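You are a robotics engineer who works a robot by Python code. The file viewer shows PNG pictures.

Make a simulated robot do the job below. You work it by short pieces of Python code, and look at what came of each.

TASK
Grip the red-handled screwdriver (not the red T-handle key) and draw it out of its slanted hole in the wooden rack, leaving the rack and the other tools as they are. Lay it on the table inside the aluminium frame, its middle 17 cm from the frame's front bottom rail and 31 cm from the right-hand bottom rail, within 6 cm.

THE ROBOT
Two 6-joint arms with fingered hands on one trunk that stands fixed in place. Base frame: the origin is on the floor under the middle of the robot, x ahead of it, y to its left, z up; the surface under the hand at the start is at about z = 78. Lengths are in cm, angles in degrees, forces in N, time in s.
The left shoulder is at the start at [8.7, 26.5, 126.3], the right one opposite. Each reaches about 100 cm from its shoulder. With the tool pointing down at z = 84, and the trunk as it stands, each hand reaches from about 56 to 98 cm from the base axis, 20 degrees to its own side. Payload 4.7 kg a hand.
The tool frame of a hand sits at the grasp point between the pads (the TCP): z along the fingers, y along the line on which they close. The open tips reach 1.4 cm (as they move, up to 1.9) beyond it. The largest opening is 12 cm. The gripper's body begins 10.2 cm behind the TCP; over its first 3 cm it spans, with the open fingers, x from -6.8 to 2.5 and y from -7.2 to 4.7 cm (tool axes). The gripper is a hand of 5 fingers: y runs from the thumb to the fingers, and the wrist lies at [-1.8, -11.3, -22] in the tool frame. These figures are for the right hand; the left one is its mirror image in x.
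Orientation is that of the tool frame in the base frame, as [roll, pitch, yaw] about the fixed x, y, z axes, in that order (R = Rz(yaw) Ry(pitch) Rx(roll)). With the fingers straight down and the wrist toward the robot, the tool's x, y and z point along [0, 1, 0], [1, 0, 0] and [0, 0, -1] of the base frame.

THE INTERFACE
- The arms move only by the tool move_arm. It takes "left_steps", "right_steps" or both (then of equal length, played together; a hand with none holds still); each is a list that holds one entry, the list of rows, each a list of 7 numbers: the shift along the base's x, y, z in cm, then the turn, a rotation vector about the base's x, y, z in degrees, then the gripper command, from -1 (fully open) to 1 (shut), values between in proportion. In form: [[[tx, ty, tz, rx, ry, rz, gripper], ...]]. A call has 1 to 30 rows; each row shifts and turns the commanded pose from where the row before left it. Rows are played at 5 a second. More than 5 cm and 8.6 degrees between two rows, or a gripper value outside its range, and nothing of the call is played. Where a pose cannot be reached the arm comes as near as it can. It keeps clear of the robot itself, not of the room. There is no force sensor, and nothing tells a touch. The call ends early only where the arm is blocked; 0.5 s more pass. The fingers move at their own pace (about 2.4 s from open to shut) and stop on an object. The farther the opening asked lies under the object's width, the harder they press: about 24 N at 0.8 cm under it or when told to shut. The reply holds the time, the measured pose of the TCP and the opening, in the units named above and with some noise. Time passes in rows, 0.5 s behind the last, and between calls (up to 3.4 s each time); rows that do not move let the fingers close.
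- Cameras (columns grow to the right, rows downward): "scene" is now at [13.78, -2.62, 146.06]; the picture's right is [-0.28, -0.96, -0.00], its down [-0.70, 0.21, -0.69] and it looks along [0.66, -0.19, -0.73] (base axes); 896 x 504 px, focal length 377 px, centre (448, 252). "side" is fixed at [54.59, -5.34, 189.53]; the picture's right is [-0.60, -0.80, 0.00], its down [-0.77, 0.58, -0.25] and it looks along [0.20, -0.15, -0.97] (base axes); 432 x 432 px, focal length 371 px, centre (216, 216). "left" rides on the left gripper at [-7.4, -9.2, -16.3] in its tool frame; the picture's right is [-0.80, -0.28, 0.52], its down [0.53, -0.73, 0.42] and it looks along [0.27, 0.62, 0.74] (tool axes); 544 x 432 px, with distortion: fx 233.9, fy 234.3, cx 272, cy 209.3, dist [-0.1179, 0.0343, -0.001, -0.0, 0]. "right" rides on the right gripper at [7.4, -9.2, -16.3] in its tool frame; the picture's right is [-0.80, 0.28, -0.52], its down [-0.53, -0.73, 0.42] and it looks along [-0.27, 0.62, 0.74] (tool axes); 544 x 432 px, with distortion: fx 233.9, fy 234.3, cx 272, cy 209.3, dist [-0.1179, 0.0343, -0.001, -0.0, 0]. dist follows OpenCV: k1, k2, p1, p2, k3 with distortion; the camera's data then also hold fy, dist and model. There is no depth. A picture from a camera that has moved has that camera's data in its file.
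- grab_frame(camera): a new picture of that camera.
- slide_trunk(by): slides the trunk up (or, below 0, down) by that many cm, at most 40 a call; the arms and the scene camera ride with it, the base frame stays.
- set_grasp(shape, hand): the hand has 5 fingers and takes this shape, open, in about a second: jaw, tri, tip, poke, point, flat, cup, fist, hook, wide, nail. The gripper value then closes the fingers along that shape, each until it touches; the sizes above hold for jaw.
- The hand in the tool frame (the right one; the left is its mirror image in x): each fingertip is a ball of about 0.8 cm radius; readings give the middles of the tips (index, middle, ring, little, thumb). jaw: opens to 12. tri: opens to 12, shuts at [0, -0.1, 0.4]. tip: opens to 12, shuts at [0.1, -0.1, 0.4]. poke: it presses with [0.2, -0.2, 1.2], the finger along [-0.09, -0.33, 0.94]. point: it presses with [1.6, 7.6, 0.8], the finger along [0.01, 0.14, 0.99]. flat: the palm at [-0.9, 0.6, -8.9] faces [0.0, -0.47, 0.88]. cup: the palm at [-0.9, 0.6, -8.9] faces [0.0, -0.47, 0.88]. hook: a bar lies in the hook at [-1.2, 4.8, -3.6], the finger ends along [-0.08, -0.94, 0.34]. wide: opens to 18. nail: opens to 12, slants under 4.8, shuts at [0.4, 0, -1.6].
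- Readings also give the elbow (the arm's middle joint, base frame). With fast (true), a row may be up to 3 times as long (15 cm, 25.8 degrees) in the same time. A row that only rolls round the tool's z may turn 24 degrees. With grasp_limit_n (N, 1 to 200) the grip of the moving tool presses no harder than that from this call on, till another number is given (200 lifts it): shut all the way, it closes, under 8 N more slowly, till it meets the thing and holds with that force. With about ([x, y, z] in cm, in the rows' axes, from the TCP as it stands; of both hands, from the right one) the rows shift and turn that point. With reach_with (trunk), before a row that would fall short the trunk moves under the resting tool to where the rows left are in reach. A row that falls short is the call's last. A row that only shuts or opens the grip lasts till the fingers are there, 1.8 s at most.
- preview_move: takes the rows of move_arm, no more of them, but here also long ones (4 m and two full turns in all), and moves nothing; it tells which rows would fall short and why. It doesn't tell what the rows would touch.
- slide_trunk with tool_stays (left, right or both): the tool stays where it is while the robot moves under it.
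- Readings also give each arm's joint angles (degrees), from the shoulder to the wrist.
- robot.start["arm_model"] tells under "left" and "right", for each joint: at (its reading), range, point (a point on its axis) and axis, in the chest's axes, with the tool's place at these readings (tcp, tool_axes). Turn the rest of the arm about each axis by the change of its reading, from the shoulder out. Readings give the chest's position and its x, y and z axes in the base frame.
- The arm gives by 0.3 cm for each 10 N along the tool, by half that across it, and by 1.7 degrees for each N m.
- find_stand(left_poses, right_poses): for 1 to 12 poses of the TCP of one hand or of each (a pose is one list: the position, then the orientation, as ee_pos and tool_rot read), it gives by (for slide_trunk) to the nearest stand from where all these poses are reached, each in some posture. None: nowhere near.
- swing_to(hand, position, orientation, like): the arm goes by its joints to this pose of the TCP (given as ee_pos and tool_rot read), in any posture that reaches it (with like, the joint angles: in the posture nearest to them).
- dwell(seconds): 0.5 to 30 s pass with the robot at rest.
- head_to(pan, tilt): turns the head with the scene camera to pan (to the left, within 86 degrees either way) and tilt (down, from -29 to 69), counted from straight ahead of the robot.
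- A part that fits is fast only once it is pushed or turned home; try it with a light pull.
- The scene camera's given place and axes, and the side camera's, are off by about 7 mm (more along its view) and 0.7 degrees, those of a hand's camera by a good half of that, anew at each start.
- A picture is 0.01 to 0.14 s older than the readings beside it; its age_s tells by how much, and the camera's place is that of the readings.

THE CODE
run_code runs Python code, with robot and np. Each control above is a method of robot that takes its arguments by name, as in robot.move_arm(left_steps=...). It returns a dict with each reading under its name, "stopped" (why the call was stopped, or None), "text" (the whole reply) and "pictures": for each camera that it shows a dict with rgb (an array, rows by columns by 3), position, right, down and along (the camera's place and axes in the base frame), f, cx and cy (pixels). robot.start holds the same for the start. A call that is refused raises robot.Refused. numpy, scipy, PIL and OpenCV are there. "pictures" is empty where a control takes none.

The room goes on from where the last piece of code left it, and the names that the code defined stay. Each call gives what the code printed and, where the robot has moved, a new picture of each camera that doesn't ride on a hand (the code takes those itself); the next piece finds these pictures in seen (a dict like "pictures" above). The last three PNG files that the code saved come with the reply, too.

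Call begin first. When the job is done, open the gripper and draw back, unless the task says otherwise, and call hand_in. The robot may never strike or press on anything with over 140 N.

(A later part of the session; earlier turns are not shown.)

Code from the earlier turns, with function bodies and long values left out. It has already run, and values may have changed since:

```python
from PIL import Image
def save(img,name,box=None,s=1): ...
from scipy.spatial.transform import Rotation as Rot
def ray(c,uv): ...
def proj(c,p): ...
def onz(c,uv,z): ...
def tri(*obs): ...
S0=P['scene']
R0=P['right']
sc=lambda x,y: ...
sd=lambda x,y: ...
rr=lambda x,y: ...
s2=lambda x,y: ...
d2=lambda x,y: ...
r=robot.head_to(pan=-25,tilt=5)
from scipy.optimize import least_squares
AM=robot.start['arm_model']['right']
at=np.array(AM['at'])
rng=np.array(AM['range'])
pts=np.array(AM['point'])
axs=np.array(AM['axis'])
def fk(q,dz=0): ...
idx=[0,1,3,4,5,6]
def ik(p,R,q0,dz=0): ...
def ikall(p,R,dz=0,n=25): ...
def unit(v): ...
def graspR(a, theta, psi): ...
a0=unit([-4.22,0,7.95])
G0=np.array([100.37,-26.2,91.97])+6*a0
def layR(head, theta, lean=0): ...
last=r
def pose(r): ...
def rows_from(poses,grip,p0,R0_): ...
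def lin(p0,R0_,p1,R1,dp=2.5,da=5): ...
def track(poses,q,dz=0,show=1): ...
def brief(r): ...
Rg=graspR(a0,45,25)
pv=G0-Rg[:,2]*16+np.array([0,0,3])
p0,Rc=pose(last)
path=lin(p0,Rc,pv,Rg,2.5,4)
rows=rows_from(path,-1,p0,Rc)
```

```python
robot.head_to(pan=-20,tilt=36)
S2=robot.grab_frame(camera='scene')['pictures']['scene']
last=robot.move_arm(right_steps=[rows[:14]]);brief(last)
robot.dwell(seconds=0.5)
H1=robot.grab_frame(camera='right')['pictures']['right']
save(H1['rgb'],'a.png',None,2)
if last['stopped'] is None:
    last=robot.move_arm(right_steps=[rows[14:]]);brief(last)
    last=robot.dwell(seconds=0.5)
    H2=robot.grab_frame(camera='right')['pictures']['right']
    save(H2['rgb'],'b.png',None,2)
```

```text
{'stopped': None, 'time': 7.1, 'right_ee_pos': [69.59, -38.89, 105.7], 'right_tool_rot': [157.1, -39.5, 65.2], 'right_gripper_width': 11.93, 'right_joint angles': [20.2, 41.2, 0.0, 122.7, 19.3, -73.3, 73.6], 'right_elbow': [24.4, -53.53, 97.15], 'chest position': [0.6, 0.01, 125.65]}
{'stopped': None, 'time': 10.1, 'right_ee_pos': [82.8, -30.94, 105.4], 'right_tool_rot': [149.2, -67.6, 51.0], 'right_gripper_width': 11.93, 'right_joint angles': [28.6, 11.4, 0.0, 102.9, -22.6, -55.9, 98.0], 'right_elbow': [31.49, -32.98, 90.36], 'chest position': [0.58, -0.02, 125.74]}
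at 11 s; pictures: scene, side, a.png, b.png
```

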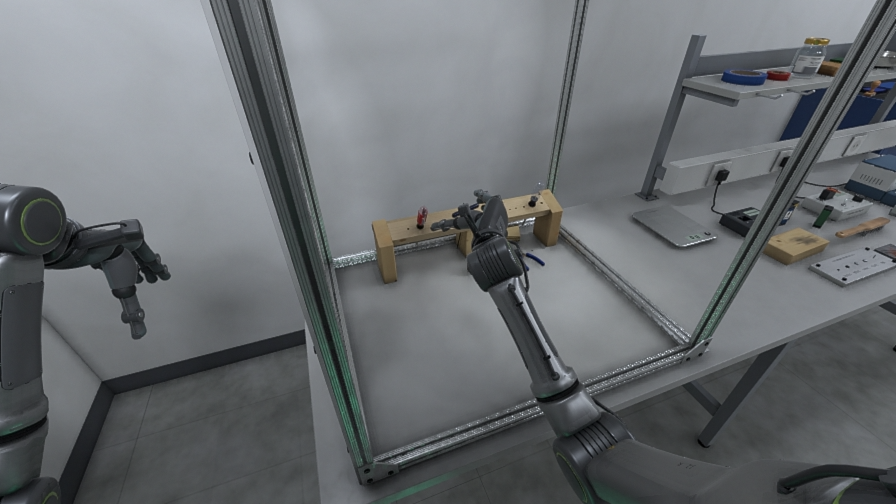

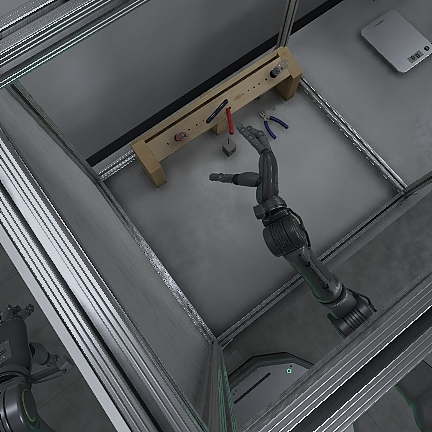

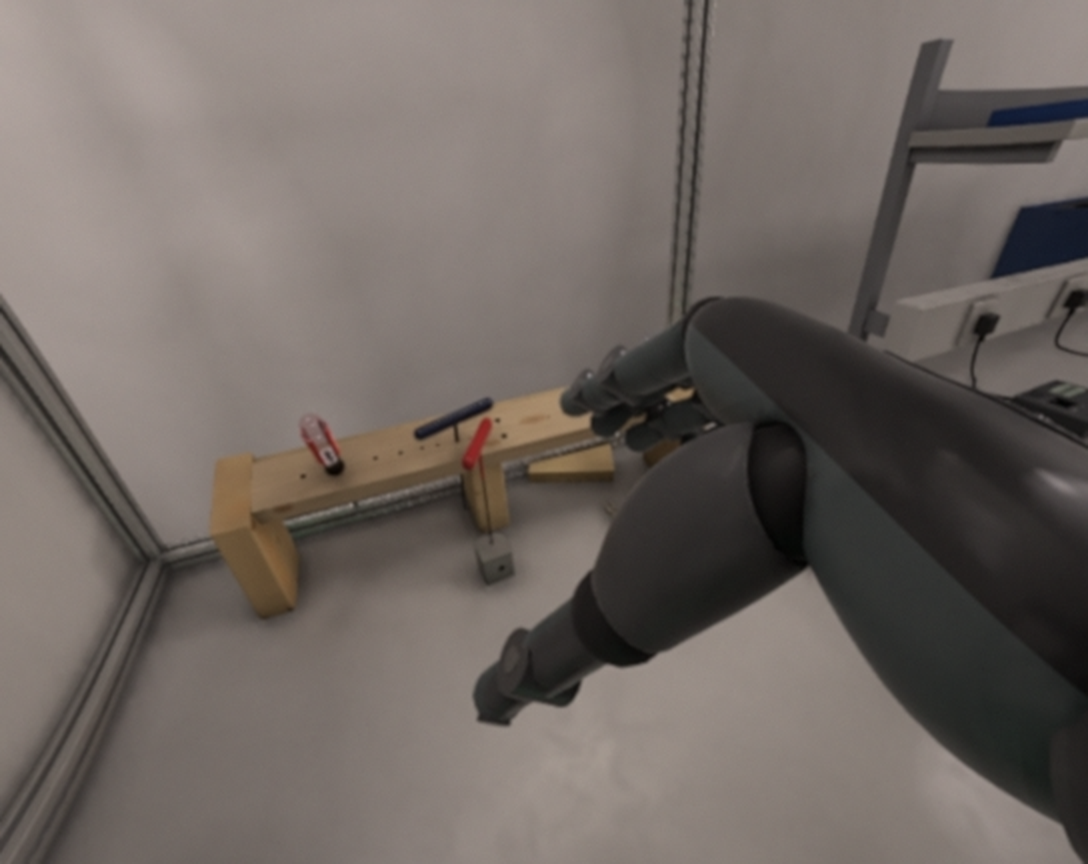

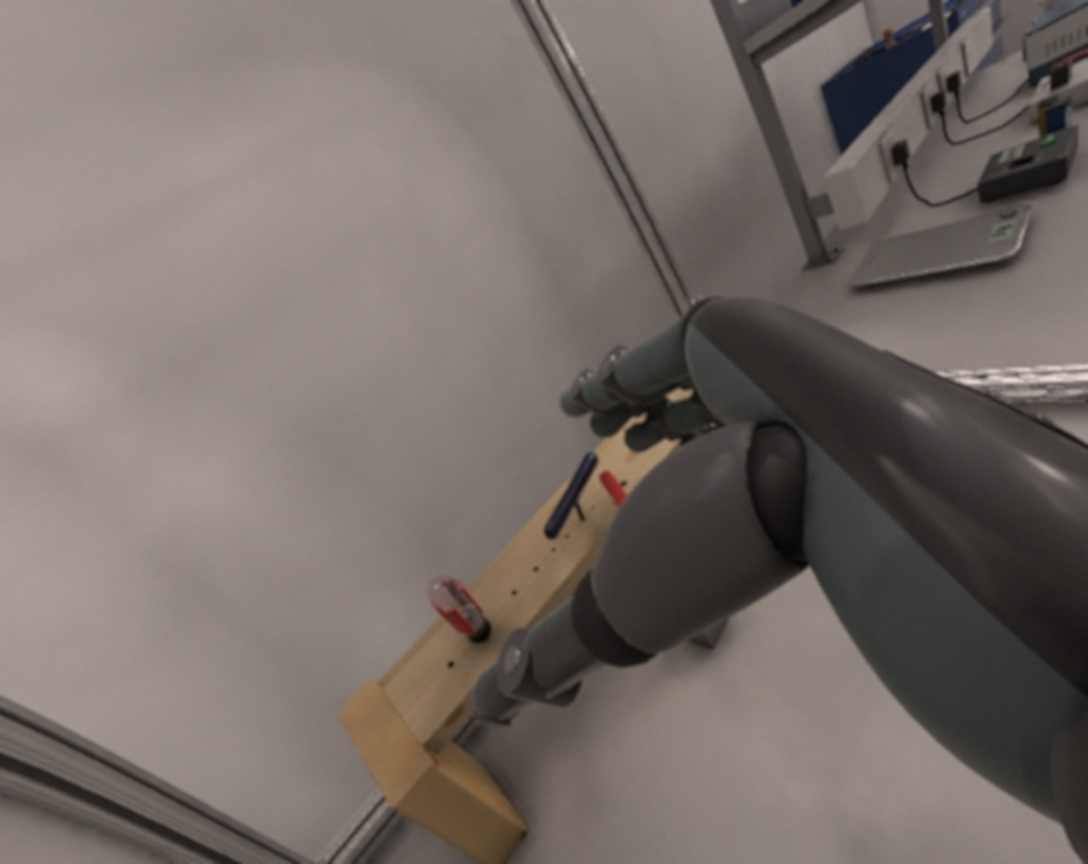

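```python
camT=np.array([7.4,-9.2,-16.3])
cmd=(pv.copy(),Rg.copy())
def go(p,R,grip,dp=2.5,da=5,dry=False,**kw):
    global last,cmd
    p0,R0_=pose(last)
    path=lin(p0,R0_,np.array(p,float),R,dp,da)
    rows=rows_from(path,grip,p0,R0_)
    if dry:
        track(path,np.array(last['right_joint angles']),last['chest position'][2]-125.49,show=3)
        print(robot.preview_move(right_steps=[rows[:30]])['text']);return
    for i in range(0,len(rows),30):
        last=robot.move_arm(right_steps=[rows[i:i+30]],**kw)
        if last['stopped']: print(last['text']);break
    pp,RR=pose(last)
    print('err',pp-p,np.degrees(Rot.from_matrix(RR@R.T).as_rotvec()));brief(last)
def look():
    global last
    last=robot.dwell(seconds=0.5)
    return robot.grab_frame(camera='right')['pictures']['right']
RB=Rot.from_euler('z',45,degrees=True).as_matrix()@Rg
pB=np.array([80,-52,120.])-RB@camT
print(pB)
go(pB,RB,-1,dry=True)
```

```text
[ 95.56 -44.47 109.69]
0 [ 84.1 -32.3 105.8] [ 30.  16.   0.  99. -14. -52.  97.] e0.00 elb [ 32. -36.  92.] wr [ 60. -31. 109.]
3 [ 87.9 -36.3 107.1] [ 33.  28.   0.  87.  15. -39.  83.] e0.00 elb [ 34. -44.  97.] wr [ 64. -41. 110.]
6 [ 91.7 -40.4 108.4] [ 41.  36.   0.  66.  62. -32.  41.] e0.00 elb [ 38. -48. 103.] wr [ 69. -50. 112.]
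9 [ 95.6 -44.5 109.7] [ 66.  38.   0.  10. 109. -50. -22.] e0.35 elb [ 47. -45. 119.] wr [ 76. -59. 113.]
right hand would fall short: row 10 (row 10: the arm is stretched; short by 0.4 cm and 1.0 degrees; the last pose is in reach with the trunk moved by -5.0 cm; with reach_with the robot looks for a place from which the rows are in reach)
right fingertips at the last pose, as now bent (base frame): [[102.0, -46.6, 111.8], [102.1, -47.2, 109.9], [102.1, -48.5, 108.2], [101.0, -50.9, 107.2], [89.6, -41.7, 108.4]]
at 11 s; pictures: scene, side
```

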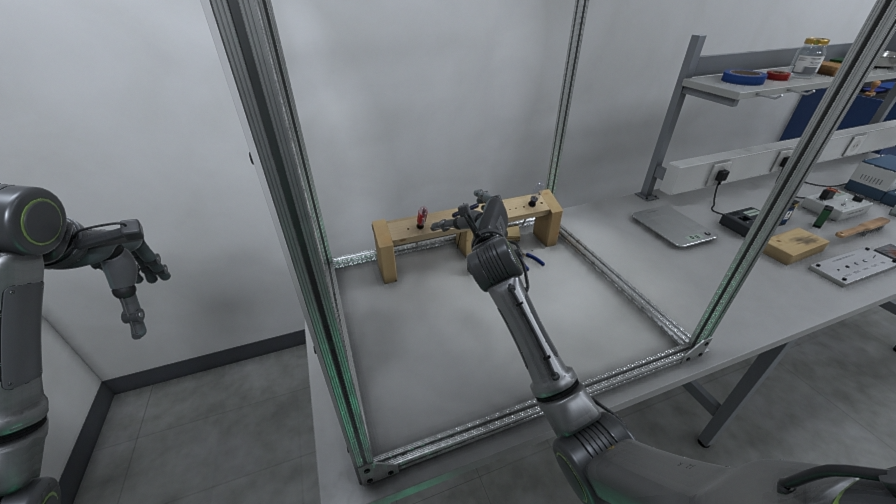

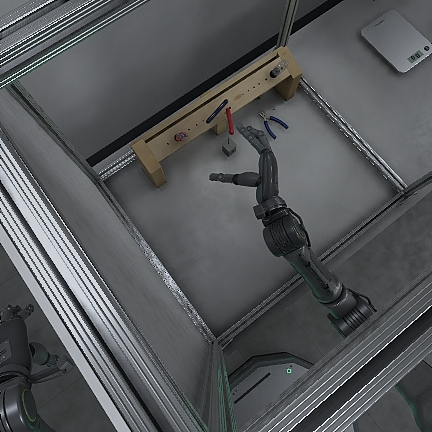

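```python
RB=Rot.from_euler('z',38,degrees=True).as_matrix()@Rg
pB=np.array([90,-41,108.])
go(pB,RB,-1)
H3=look();save(H3['rgb'],'a.png',None,2);print(H3['position'])
RC=Rot.from_euler('z',30,degrees=True).as_matrix()@Rg
go([77,-42,106],RC,-1)
go([77,-42,97],RC,-1,dry=True)
```

```text
err [ 0.2  -0.29  0.13] [ 0.13 -0.25  0.21]
{'stopped': None, 'time': 12.9, 'right_ee_pos': [90.2, -41.29, 108.13], 'right_tool_rot': [147.9, -67.8, 90.7], 'right_gripper_width': 11.94, 'right_joint angles': [40.8, 38.4, 0.0, 63.9, 79.7, -35.1, 26.0], 'right_elbow': [36.94, -49.76, 104.1], 'chest position': [0.63, -0.13, 125.83]}
[ 73.92 -46.76 118.46]
err [-0.06  0.59  0.13] [-0.14  0.23 -0.08]
{'stopped': None, 'time': 15.5, 'right_ee_pos': [76.94, -41.41, 106.13], 'right_tool_rot': [149.1, -67.5, 81.3], 'right_gripper_width': 11.94, 'right_joint angles': [19.1, 44.0, 0.0, 99.1, 45.6, -32.6, 70.6], 'right_elbow': [23.17, -55.45, 98.23], 'chest position': [0.59, -0.0, 125.92]}
0 [ 77.  -41.6 103.8] [ 19.  42.   0.  96.  48. -30.  65.] e0.00 elb [ 23. -54.  97.] wr [ 54. -51. 107.]
3 [ 77. -42.  97.] [ 16.  37.   0.  89.  57. -24.  50.] e0.00 elb [ 22. -52.  95.] wr [ 54. -51. 100.]
every row is in reach
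right fingertips at the last pose, as now bent (base frame): [[82.5, -46.0, 98.9], [82.5, -46.7, 97.0], [82.1, -47.9, 95.3], [80.5, -50.0, 94.3], [71.8, -38.1, 95.5]]
at 16 s; pictures: scene, side, a.png
```

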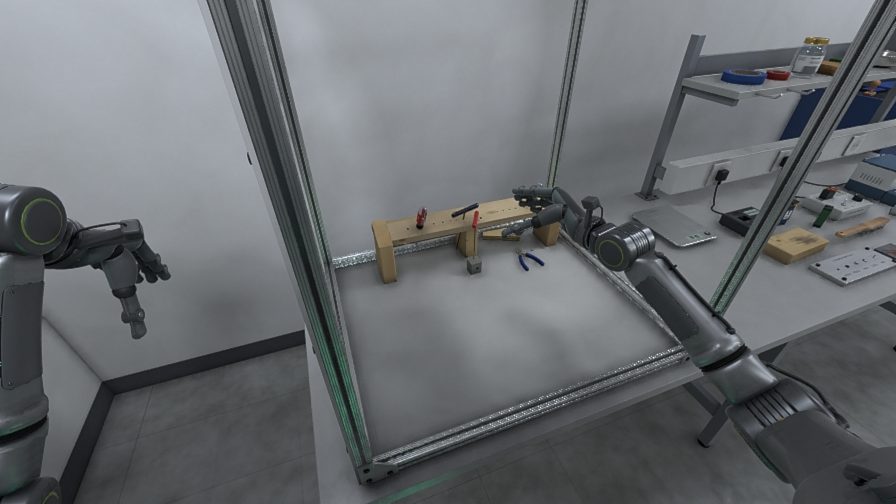

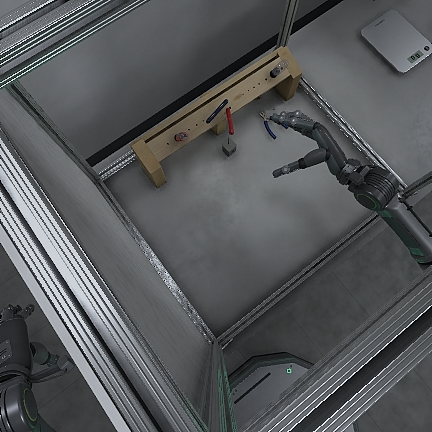

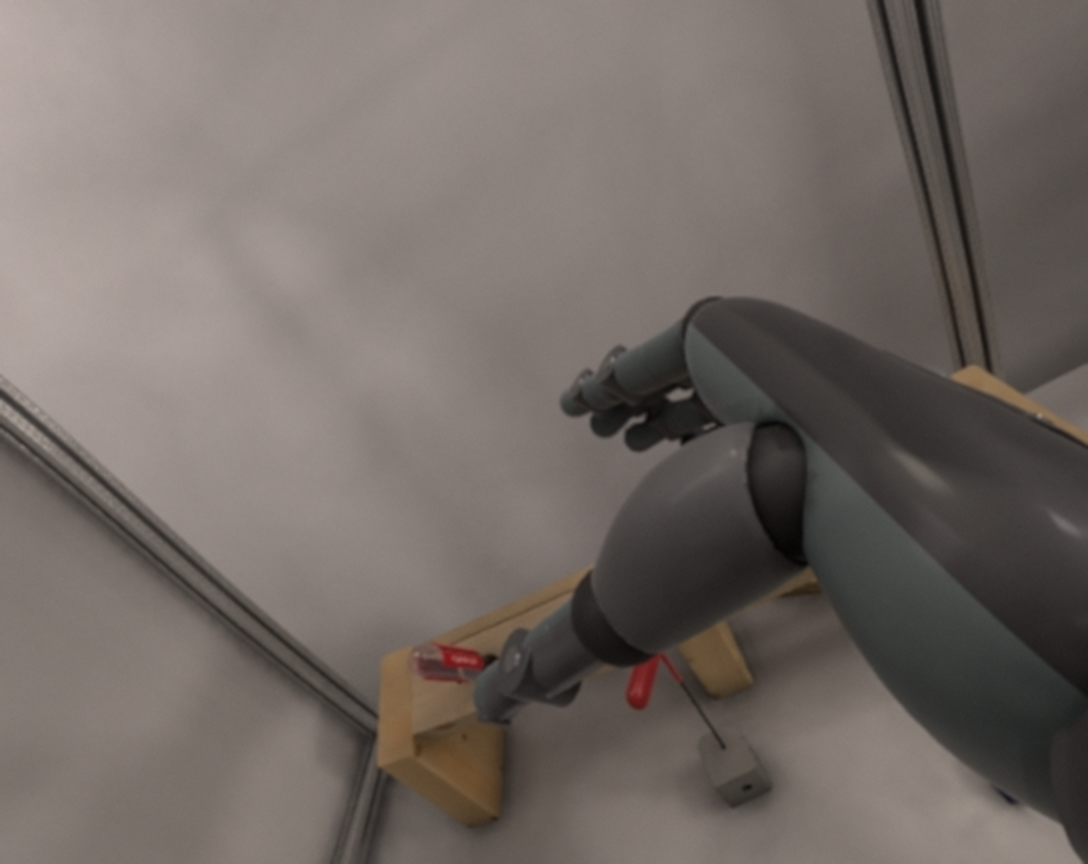

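```python
RC=Rot.from_euler('z',25,degrees=True).as_matrix()@Rg
go([77,-44,94],RC,-1)
H4=look();save(H4['rgb'],'a.png',None,2);print(H4['position'])
# candidate side view
ax=unit(np.cross([0,0,1],RC[:,2]))
RD=Rot.from_rotvec(ax*np.radians(15)).as_matrix()@RC
pD=np.array([91,-46,107.])
class C: pass
def camat(p,R):
    c=dict(H4);c['position']=p+R@camT
    c['right']=R@unit([-0.80,0.28,-0.52]);c['down']=R@unit([-0.53,-0.73,0.42]);c['along']=R@unit([-0.27,0.62,0.74]);return c
c=camat(pD,RD);print(c['position'],2*proj(c,G0-6*a0),2*proj(c,G0+3*a0))
```

```text
err [-0.32 -0.62 -0.03] [ 0.2  -0.15 -0.12]
{'stopped': None, 'time': 17.0, 'right_ee_pos': [76.68, -44.62, 93.97], 'right_tool_rot': [148.3, -67.9, 77.0], 'right_gripper_width': 11.94, 'right_joint angles': [13.8, 36.6, 0.0, 87.8, 48.9, -19.5, 57.3], 'right_elbow': [20.18, -51.31, 93.67], 'chest position': [0.6, 0.01, 125.92]}
[ 59.53 -46.31 104.23]
[ 76.08 -45.6  120.5 ] [333.2  686.94] [254.01 686.08]
at 18 s; pictures: scene, side, a.png
```

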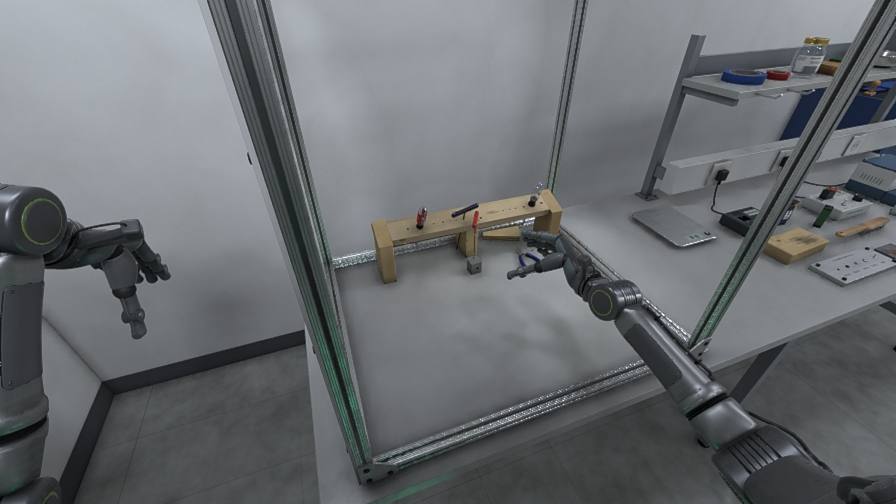

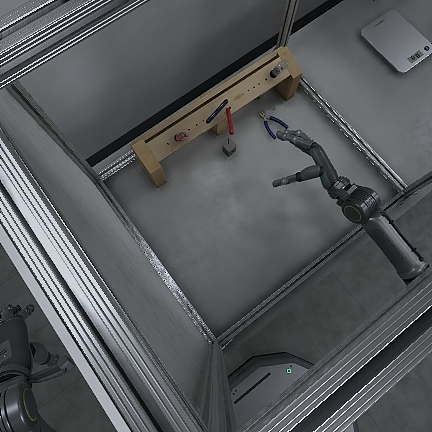

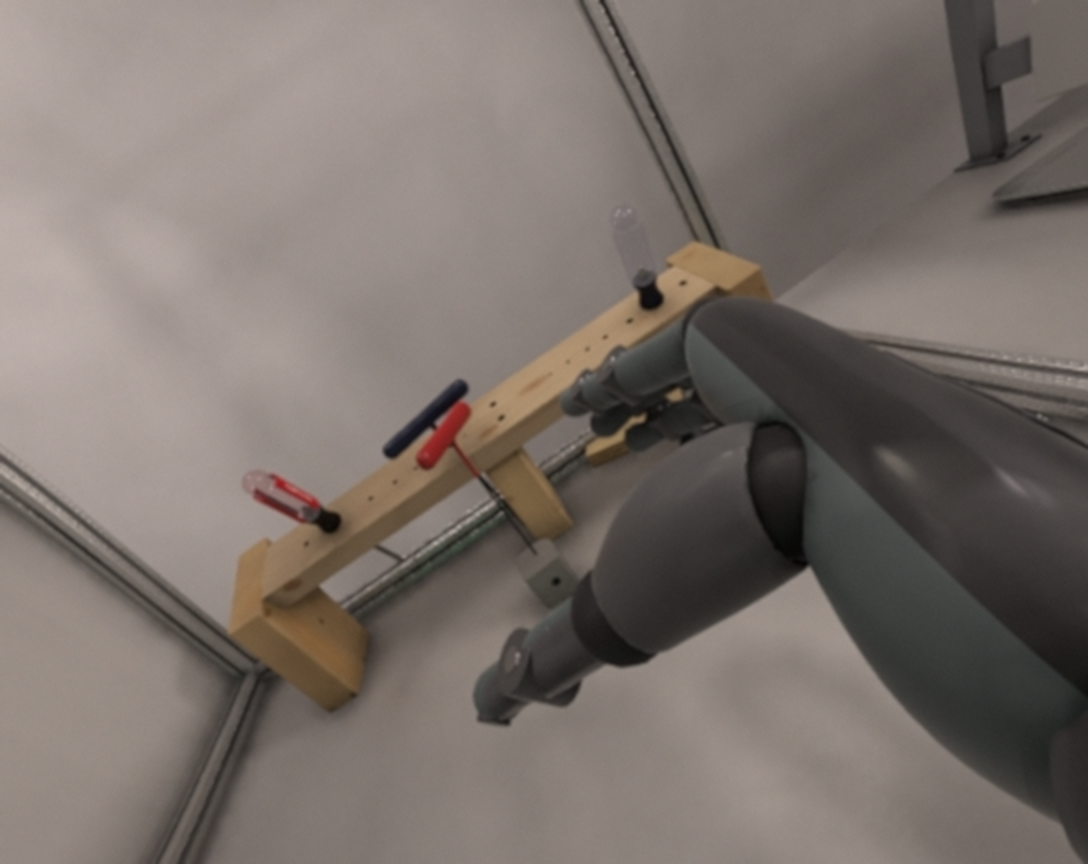

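```python
print(pose(last)[0])
go([77,-45,106],RC,-1);last=robot.dwell(seconds=0.5)
go([90,-47,106],RC,-1)
H5=look();save(H5['rgb'],'a.png',None,2);print(H5['position'],pose(last)[0])
go([78,-40,106],Rg,-1);last=robot.dwell(seconds=0.5)
RE=Rot.from_euler('z',-8,degrees=True).as_matrix()@Rg
go([83,-26,98.5],RE,-1,dry=True)
```

```text
[ 76.69 -44.62  93.95]
err [0.09 0.15 0.19] [-0.27  0.04  0.17]
{'stopped': None, 'time': 19.0, 'right_ee_pos': [77.09, -44.85, 106.19], 'right_tool_rot': [148.5, -67.4, 77.1], 'right_gripper_width': 11.94, 'right_joint angles': [18.3, 45.8, 0.0, 98.5, 39.1, -31.3, 77.8], 'right_elbow': [22.34, -56.3, 98.78], 'chest position': [0.59, 0.01, 125.92]}
err [ 0.07  0.14 -0.07] [ 0.1  -0.12 -0.02]
{'stopped': None, 'time': 21.3, 'right_ee_pos': [90.07, -46.86, 105.93], 'right_tool_rot': [148.3, -67.8, 77.1], 'right_gripper_width': 11.94, 'right_joint angles': [36.2, 39.1, 0.0, 68.6, 58.2, -27.1, 47.9], 'right_elbow': [34.34, -50.65, 102.18], 'chest position': [0.65, -0.05, 125.75]}
[ 72.77 -48.44 116.4 ] [ 90.09 -46.81 105.93]
err [ 0.14 -0.15 -0.1 ] [-0.18  0.21 -0.15]
{'stopped': None, 'time': 23.6, 'right_ee_pos': [78.14, -40.15, 105.9], 'right_tool_rot': [148.7, -67.4, 51.6], 'right_gripper_width': 11.94, 'right_joint angles': [22.0, 25.2, 0.0, 109.7, -12.0, -57.1, 102.4], 'right_elbow': [26.77, -43.71, 91.48], 'chest position': [0.6, 0.0, 125.75]}
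0 [ 78.8 -38.1 104.8] [ 23.  21.   0. 107. -16. -56. 102.] e0.00 elb [ 28. -40.  91.] wr [ 54. -34. 108.]
3 [ 80.9 -32.  101.7] [ 25.   9.   0. 102. -31. -53. 103.] e0.00 elb [ 29. -31.  89.] wr [ 57. -27. 105.]
6 [ 83.  -26.   98.5] [ 27.  -1.   0.  93. -47. -50. 110.] e0.00 elb [ 29. -24.  89.] wr [ 59. -19. 102.]
every row is in reach
right fingertips at the last pose, as now bent (base frame): [[85.1, -32.3, 100.4], [84.6, -32.8, 98.5], [83.7, -33.5, 96.8], [81.1, -34.1, 95.8], [81.5, -19.5, 97.1]]
at 24 s; pictures: scene, side, a.png
```

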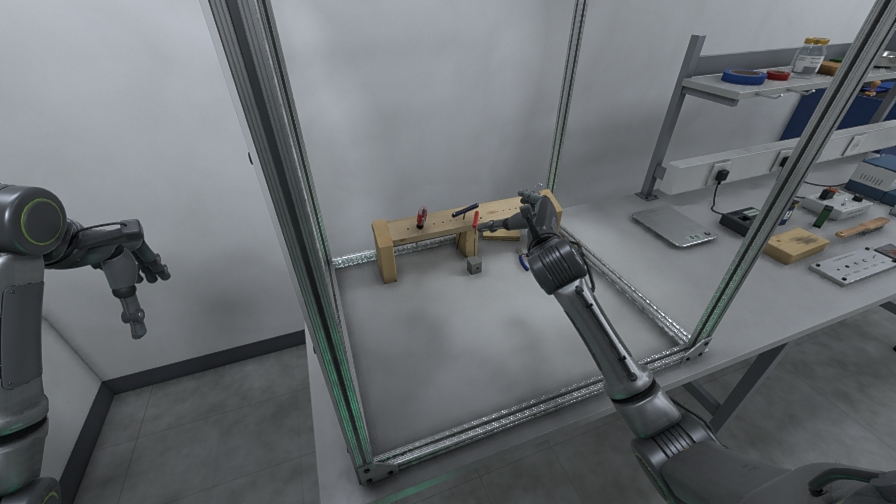

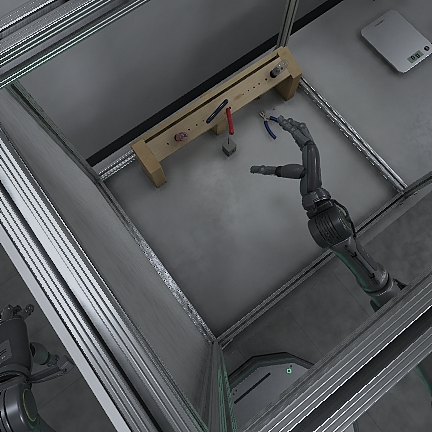

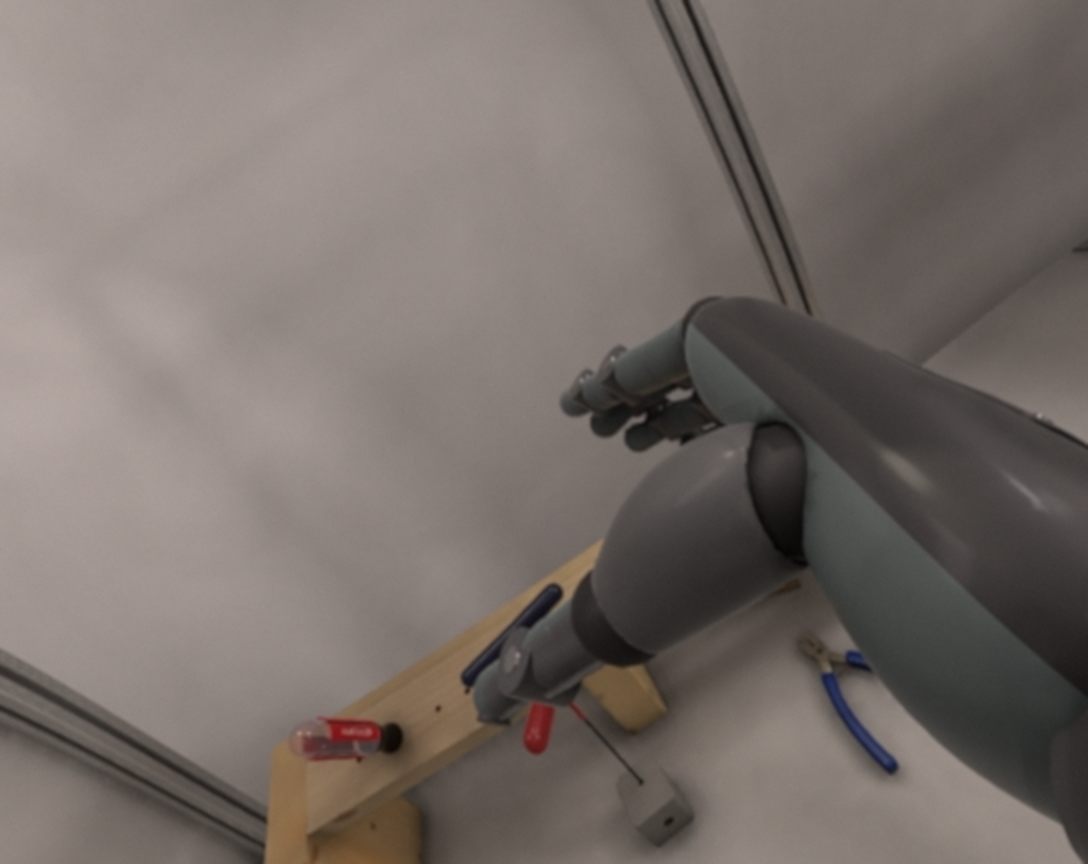

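```python
go([83,-26,98.5],RE,-1)
H6=look();print(H6['position'])
views=dict(R0=R0,H1=H1,H2=H2,H4=H4,H5=H5,H6=H6)
from PIL import ImageDraw
def crop(c,ctr,half=45,s=6,marks=(),grid=True):
    x0,y0=int(ctr[0])-half,int(ctr[1])-half
    im=Image.fromarray(c['rgb']).crop((x0,y0,x0+2*half,y0+2*half)).resize((2*half*s,2*half*s),Image.BICUBIC)
    im=Image.fromarray(np.clip(np.array(im)*1.35,0,255).astype(np.uint8))
    d=ImageDraw.Draw(im)
    if grid:
        for x in range((x0//10+1)*10,x0+2*half,10):
            X=(x-x0+.5)*s;d.line([X,0,X,8],fill='yellow');d.text((X+2,8),str(x),fill='yellow')
        for y in range((y0//10+1)*10,y0+2*half,10):
            Y=(y-y0+.5)*s;d.line([0,Y,8,Y],fill='yellow');d.text((10,Y-4),str(y),fill='yellow')
    for m in marks:
        X,Y=(m[0]-x0+.5)*s,(m[1]-y0+.5)*s;d.ellipse([X-2,Y-2,X+2,Y+2],fill='lime')
    return im,(x0,y0)
def sheet(ims,name,cols):
    w,h=ims[0].size;n=len(ims);S=Image.new('RGB',(w*cols,h*((n+cols-1)//cols)))
    for i,im in enumerate(ims):S.paste(im,(w*(i%cols),h*(i//cols)))
    S.save(name)
ims=[];org={}
for k,c in views.items():
    im,o=crop(c,proj(c,G0-5*a0),50,5);ims.append(im);org[k]=o
print(org);sheet(ims,'a.png',3);save(H6['rgb'],'b.png',None,2)
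```

```text
err [0.15 0.35 0.12] [ 0.13 -0.05 -0.15]
{'stopped': None, 'time': 26.1, 'right_ee_pos': [83.15, -25.65, 98.62], 'right_tool_rot': [148.7, -67.8, 43.6], 'right_gripper_width': 11.94, 'right_joint angles': [26.9, -1.7, 0.0, 93.9, -47.1, -50.1, 109.6], 'right_elbow': [29.25, -23.87, 89.02], 'chest position': [0.55, 0.18, 125.73]}
[ 67.63 -17.75 108.95]
{'R0': (170, -7), 'H1': (113, 180), 'H2': (183, 262), 'H4': (112, 208), 'H5': (140, 313), 'H6': (171, 222)}
at 27 s; pictures: scene, side, a.png, b.png
```

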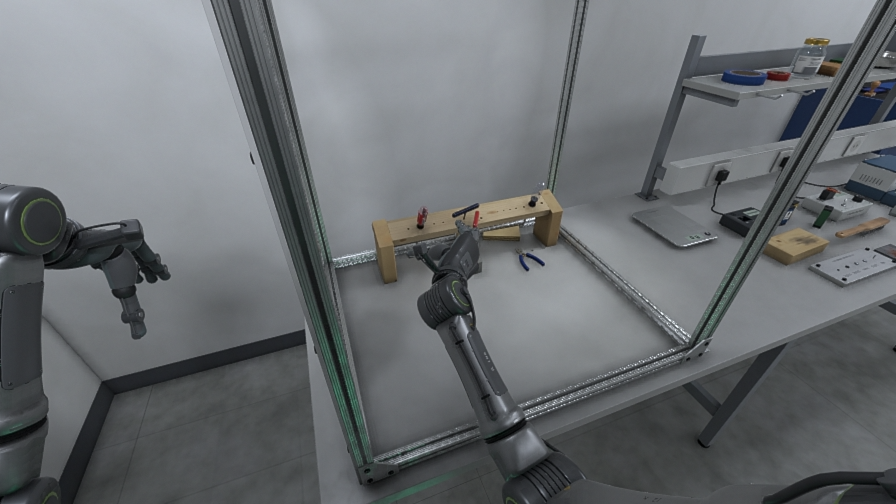

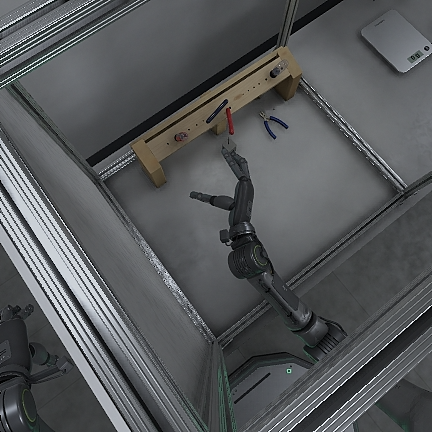

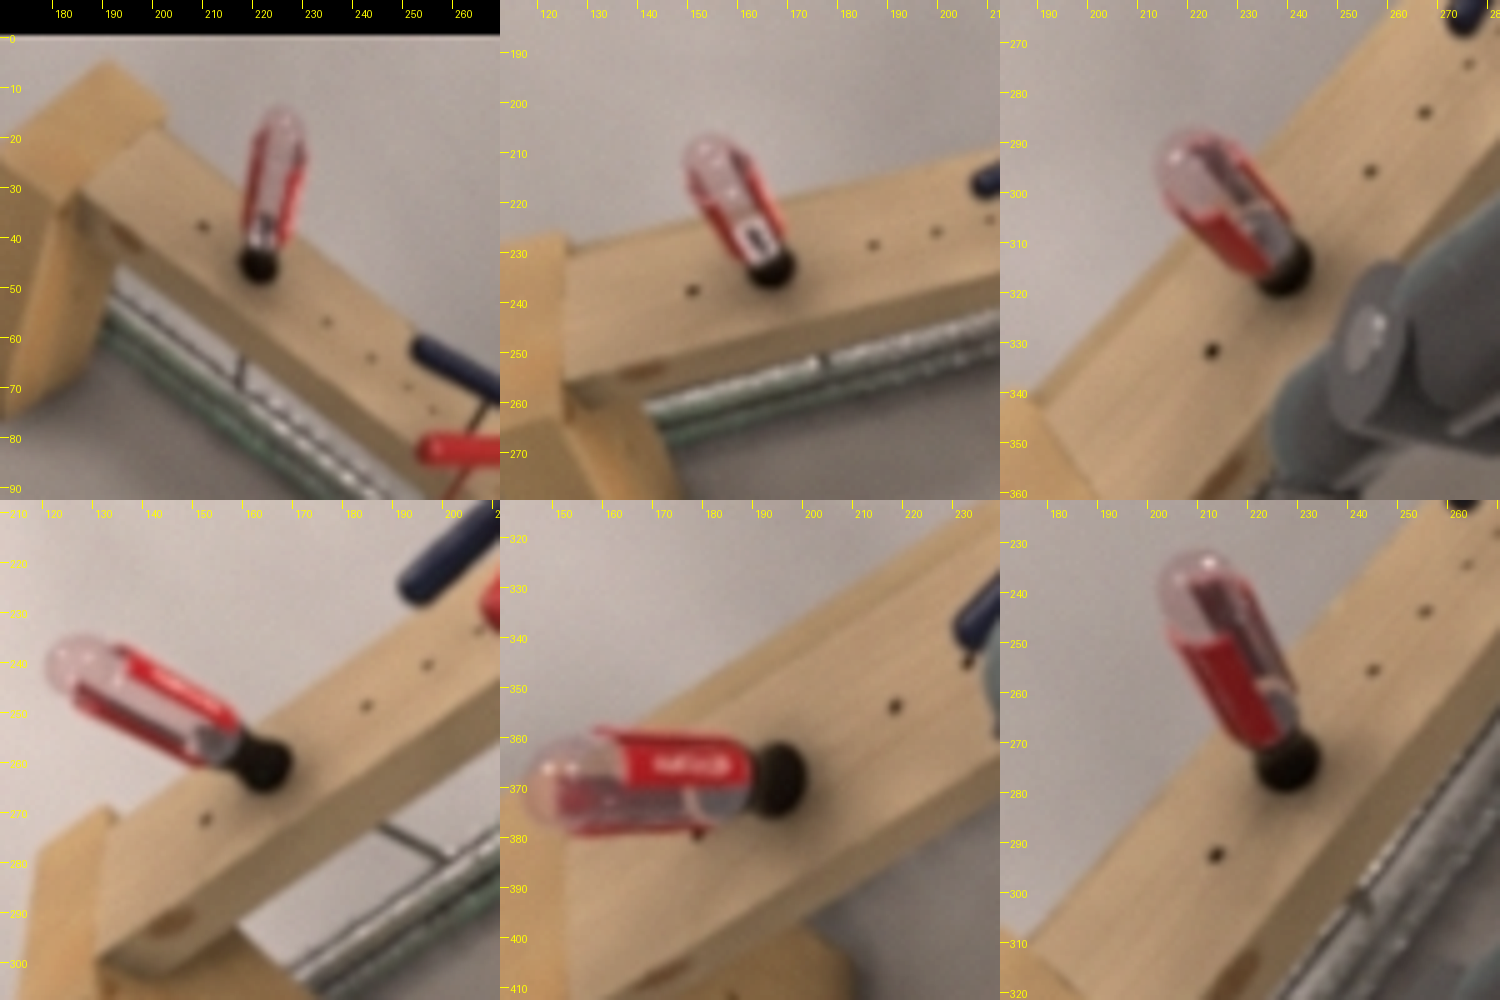

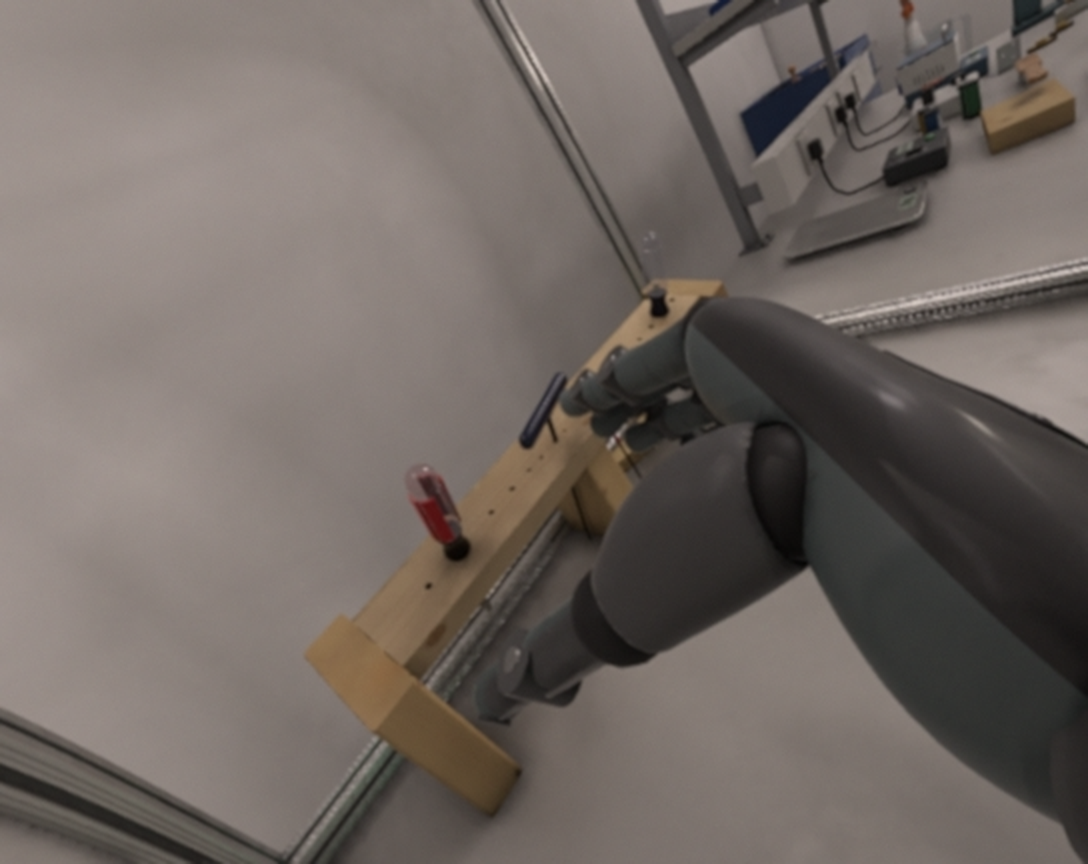

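```python
keys=list(views)
def px(k,X,Y):
    i=keys.index(k);return np.array([org[k][0]+(X-500*(i%3))/5-.5,org[k][1]+(Y-500*(i//3))/5-.5])
raw=dict(R0=dict(hl=(203,227),h1=(327,322),h2=(371,358),base=(258,267),butt=(283,128),sh=[(241,360),(239,386)]),
H1=dict(hl=(693,291),h1=(873,245),h2=(937,232),base=(772,268),butt=(710,160),sh=[(821,358)]),
H2=dict(hl=(1212,351),h1=(1370,172),h2=(1425,112),base=(1283,267),butt=(1193,167),sh=[]),
H4=dict(hl=(206,820),h1=(366,706),h2=(427,665),base=(266,767),butt=(77,665),sh=[(380,826),(445,860)]),
H5=dict(h1=(895,707),base=(779,779),butt=(566,782),sh=[]),
H6=dict(hl=(1216,855),h1=(1373,670),h2=(1425,611),base=(1288,763),butt=(1196,588),sh=[(1360,900)]))
obs={k:{n:(px(k,*v) if n!='sh' else [px(k,*w) for w in v]) for n,v in d.items()} for k,d in raw.items()}
ex=dict(R0=dict(hr=(674,281),pl=(574,367),ft=(341,153),cube=(470,262)),H1=dict(ft=(294,608),cube=(502,568)),H2=dict(ft=(526,833)),H4=dict(hr=(683,283),ft=(358,694),cube=(556,581)),H5=dict(pl=(891,765),cube=(669,821)),H6=dict(hr=(672,299),ft=(519,773)))
for k,d in ex.items():
    for n,v in d.items(): obs[k][n]=np.array(v)/2-.25
names=['hl','h1','h2','base','butt','hr','pl','ft','cube']
def corr(c,e):
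    M=np.c_[c['right'],c['down'],c['along']];d=dict(c)
    d['position']=c['position']+M@e[:3];M2=M@Rot.from_rotvec(np.radians(e[3:6])).as_matrix()
    d['right'],d['down'],d['along']=M2.T;return d
X0=np.array([tri(*[(views[k],obs[k][n]) for k in keys if n in obs[k]])[0] for n in names]);print(X0)
def res(x):
    e=x[:6];X=dict(zip(names,x[6:6+3*len(names)].reshape(-1,3)));E=x[6+3*len(names):].reshape(-1,6);o=[e[:3]/0.3,e[3:]/0.4,(E[:,:3]/0.05).ravel(),(E[:,3:]/0.1).ravel()]
    for k,ek in zip(keys,E):
        c=corr(views[k],e+ek)
        for n,v in obs[k].items():
            if n=='sh':
                A=proj(c,X['base']-(X['butt']-X['base'])*0.7);B=proj(c,X['base']-(X['butt']-X['base'])*1.3);u=unit(B-A)
                for w in v:o.append([((w-A)[0]*u[1]-(w-A)[1]*u[0])/0.4])
            else:o.append((proj(c,X[n])-v)/(0.3 if n in('hl','h1','h2') else 0.6))
    return np.concatenate(o)
s=least_squares(res,np.r_[np.zeros(6),X0.ravel(),np.zeros(36)])
print('rms',np.sqrt(np.mean(s.fun**2)),'e',s.x[:6]);EH=s.x[:6]
X=dict(zip(names,s.x[6:6+3*len(names)].reshape(-1,3)))
cov=np.linalg.inv(s.jac.T@s.jac);sg=np.sqrt(np.diag(cov))
for i,n in enumerate(names):print(n,X[n],sg[6+3*i:9+3*i])
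a=unit(X['butt']-X['base']);print(a.round(3).tolist(),np.degrees(np.arccos(a[2])),np.linalg.norm(X['butt']-X['base']))
p_,R_=pose(last)
for t in last['right_fingertips']:print(2*proj(H6,p_+R_@t),2*proj(corr(H6,EH),p_+R_@t))
```

```text
[[ 99.71 -23.32  91.98]
 [ 99.5  -30.75  92.1 ]
 [ 99.53 -33.47  92.03]
 [ 99.22 -26.64  92.39]
 [ 94.97 -26.59  99.85]
 [ 99.04 -65.13  92.18]
 [ 84.55 -56.88  82.13]
 [ 95.84 -17.88  77.97]
 [ 90.42 -40.86  80.4 ]]
rms 2.2188824362369424 e [ 0.12 -1.5  -0.56 -1.52 -0.54 -0.6 ]
hl [ 99.02 -23.01  92.32] [0.18 0.18 0.23]
h1 [ 99.13 -30.49  92.33] [0.15 0.17 0.21]
h2 [ 98.96 -33.19  92.38] [0.16 0.17 0.21]
base [ 98.73 -26.32  92.67] [0.17 0.17 0.23]
butt [ 94.41 -26.45 100.34] [0.16 0.18 0.21]
hr [ 98.93 -64.71  92.44] [0.31 0.21 0.22]
pl [ 85.92 -56.32  80.  ] [0.25 0.21 0.44]
ft [ 95.08 -17.36  77.9 ] [0.24 0.2  0.33]
cube [ 90.29 -40.86  80.07] [0.22 0.19 0.27]
[-0.49, -0.014, 0.871] 29.38328252835078 8.807599724978793
[562.47 400.49] [564.19 416.95]
[591.91 421.25] [592.78 436.93]
[626.34 436.96] [626.28 452.26]
[680.36 440.07] [678.84 457.24]
[479.87 686.4 ] [481.44 699.41]
at 27 s; pictures: none, as the robot has not moved
```

```python
obs['R0']['pl']=np.array([541,347])/2-.25
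X0=np.array([tri(*[(views[k],obs[k][n]) for k in keys if n in obs[k]])[0] for n in names])
s=least_squares(res,np.r_[np.zeros(6),X0.ravel(),np.zeros(36)],loss='soft_l1')
print('rms',np.sqrt(np.mean(s.fun**2)),'e',s.x[:6]);EH=s.x[:6]
X=dict(zip(names,s.x[6:6+3*len(names)].reshape(-1,3)))
cov=np.linalg.inv(s.jac.T@s.jac);sg=np.sqrt(np.diag(cov))
for i,n in enumerate(names):print(n,X[n],sg[6+3*i:9+3*i])
a=unit(X['butt']-X['base']);print(a.round(3).tolist(),np.degrees(np.arccos(a[2])),np.linalg.norm(X['butt']-X['base']))
for k in keys:
    c=corr(views[k],EH);print(k,{n:(proj(c,X[n])-v).round(1).tolist() for n,v in obs[k].items() if n!='sh'})
for t in last['right_fingertips']:print(2*proj(H6,p_+R_@t),2*proj(corr(H6,EH),p_+R_@t))
ims=[]
for k,c in views.items():
    cc=corr(c,EH)
    im,o=crop(c,proj(c,G0-7*a0),55,5,[proj(cc,X['base']+a*t) for t in range(-14,12,2)],False);ims.append(im)
sheet(ims,'a.png',3)
im,_=crop(H6,(290,280),100,5,[proj(corr(H6,EH),p_+R_@t) for t in last['right_fingertips']]);im.save('b.png')
```

```text
rms 0.4061823442440185 e [-0.49 -0.03  0.09 -0.02  0.04 -0.16]
hl [ 99.64 -23.03  92.11] [0.18 0.2  0.26]
h1 [ 99.56 -30.42  92.21] [0.16 0.19 0.24]
h2 [ 99.49 -33.12  92.18] [0.17 0.19 0.23]
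base [ 99.29 -26.3   92.49] [0.17 0.19 0.25]
butt [ 95.   -26.26  99.92] [0.17 0.2  0.23]
hr [ 99.02 -64.62  92.35] [0.33 0.23 0.24]
pl [ 86.79 -54.67  78.67] [0.27 0.24 0.47]
ft [ 96.02 -17.51  77.85] [0.25 0.23 0.35]
cube [ 90.82 -40.46  80.07] [0.22 0.21 0.29]
[-0.5, 0.004, 0.866] 29.98561950352459 8.584213339217307
R0 {'hl': [-0.2, -0.3], 'h1': [-0.0, -0.3], 'h2': [-0.1, -0.3], 'base': [-0.1, -0.7], 'butt': [-0.7, 0.7], 'hr': [0.1, -0.4], 'pl': [-0.2, -0.3], 'ft': [-1.1, 0.3], 'cube': [-0.3, -0.3]}
H1 {'hl': [0.0, 0.4], 'h1': [0.0, 0.5], 'h2': [0.1, 0.3], 'base': [-0.1, 0.5], 'butt': [0.3, 0.8], 'ft': [-0.6, 1.1], 'cube': [-0.0, 0.3]}
H2 {'hl': [-0.0, 0.1], 'h1': [-0.0, 0.0], 'h2': [-0.1, 0.1], 'base': [-0.1, 0.2], 'butt': [-0.4, -0.2], 'ft': [-0.4, -0.3]}
H4 {'hl': [0.2, 0.1], 'h1': [0.1, 0.1], 'h2': [0.1, 0.1], 'base': [0.6, 0.3], 'butt': [0.2, 0.1], 'hr': [0.1, -0.1], 'ft': [0.3, 0.1], 'cube': [0.3, 0.0]}
H5 {'h1': [-0.2, -0.2], 'base': [-0.4, 0.1], 'butt': [-0.4, -0.4], 'pl': [-0.2, -0.1], 'cube': [-0.1, -0.1]}
H6 {'hl': [0.0, -0.3], 'h1': [-0.0, -0.2], 'h2': [0.1, -0.1], 'base': [-0.1, -0.1], 'butt': [0.1, -0.4], 'hr': [0.3, 0.2], 'ft': [0.0, -0.7]}
[562.47 400.49] [571.74 400.91]
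[591.91 421.25] [600.99 421.81]
[626.34 436.96] [635.3  437.65]
[680.36 440.07] [689.83 440.94]
[479.87 686.4 ] [492.44 688.48]
at 27 s; pictures: a.png, b.png
```

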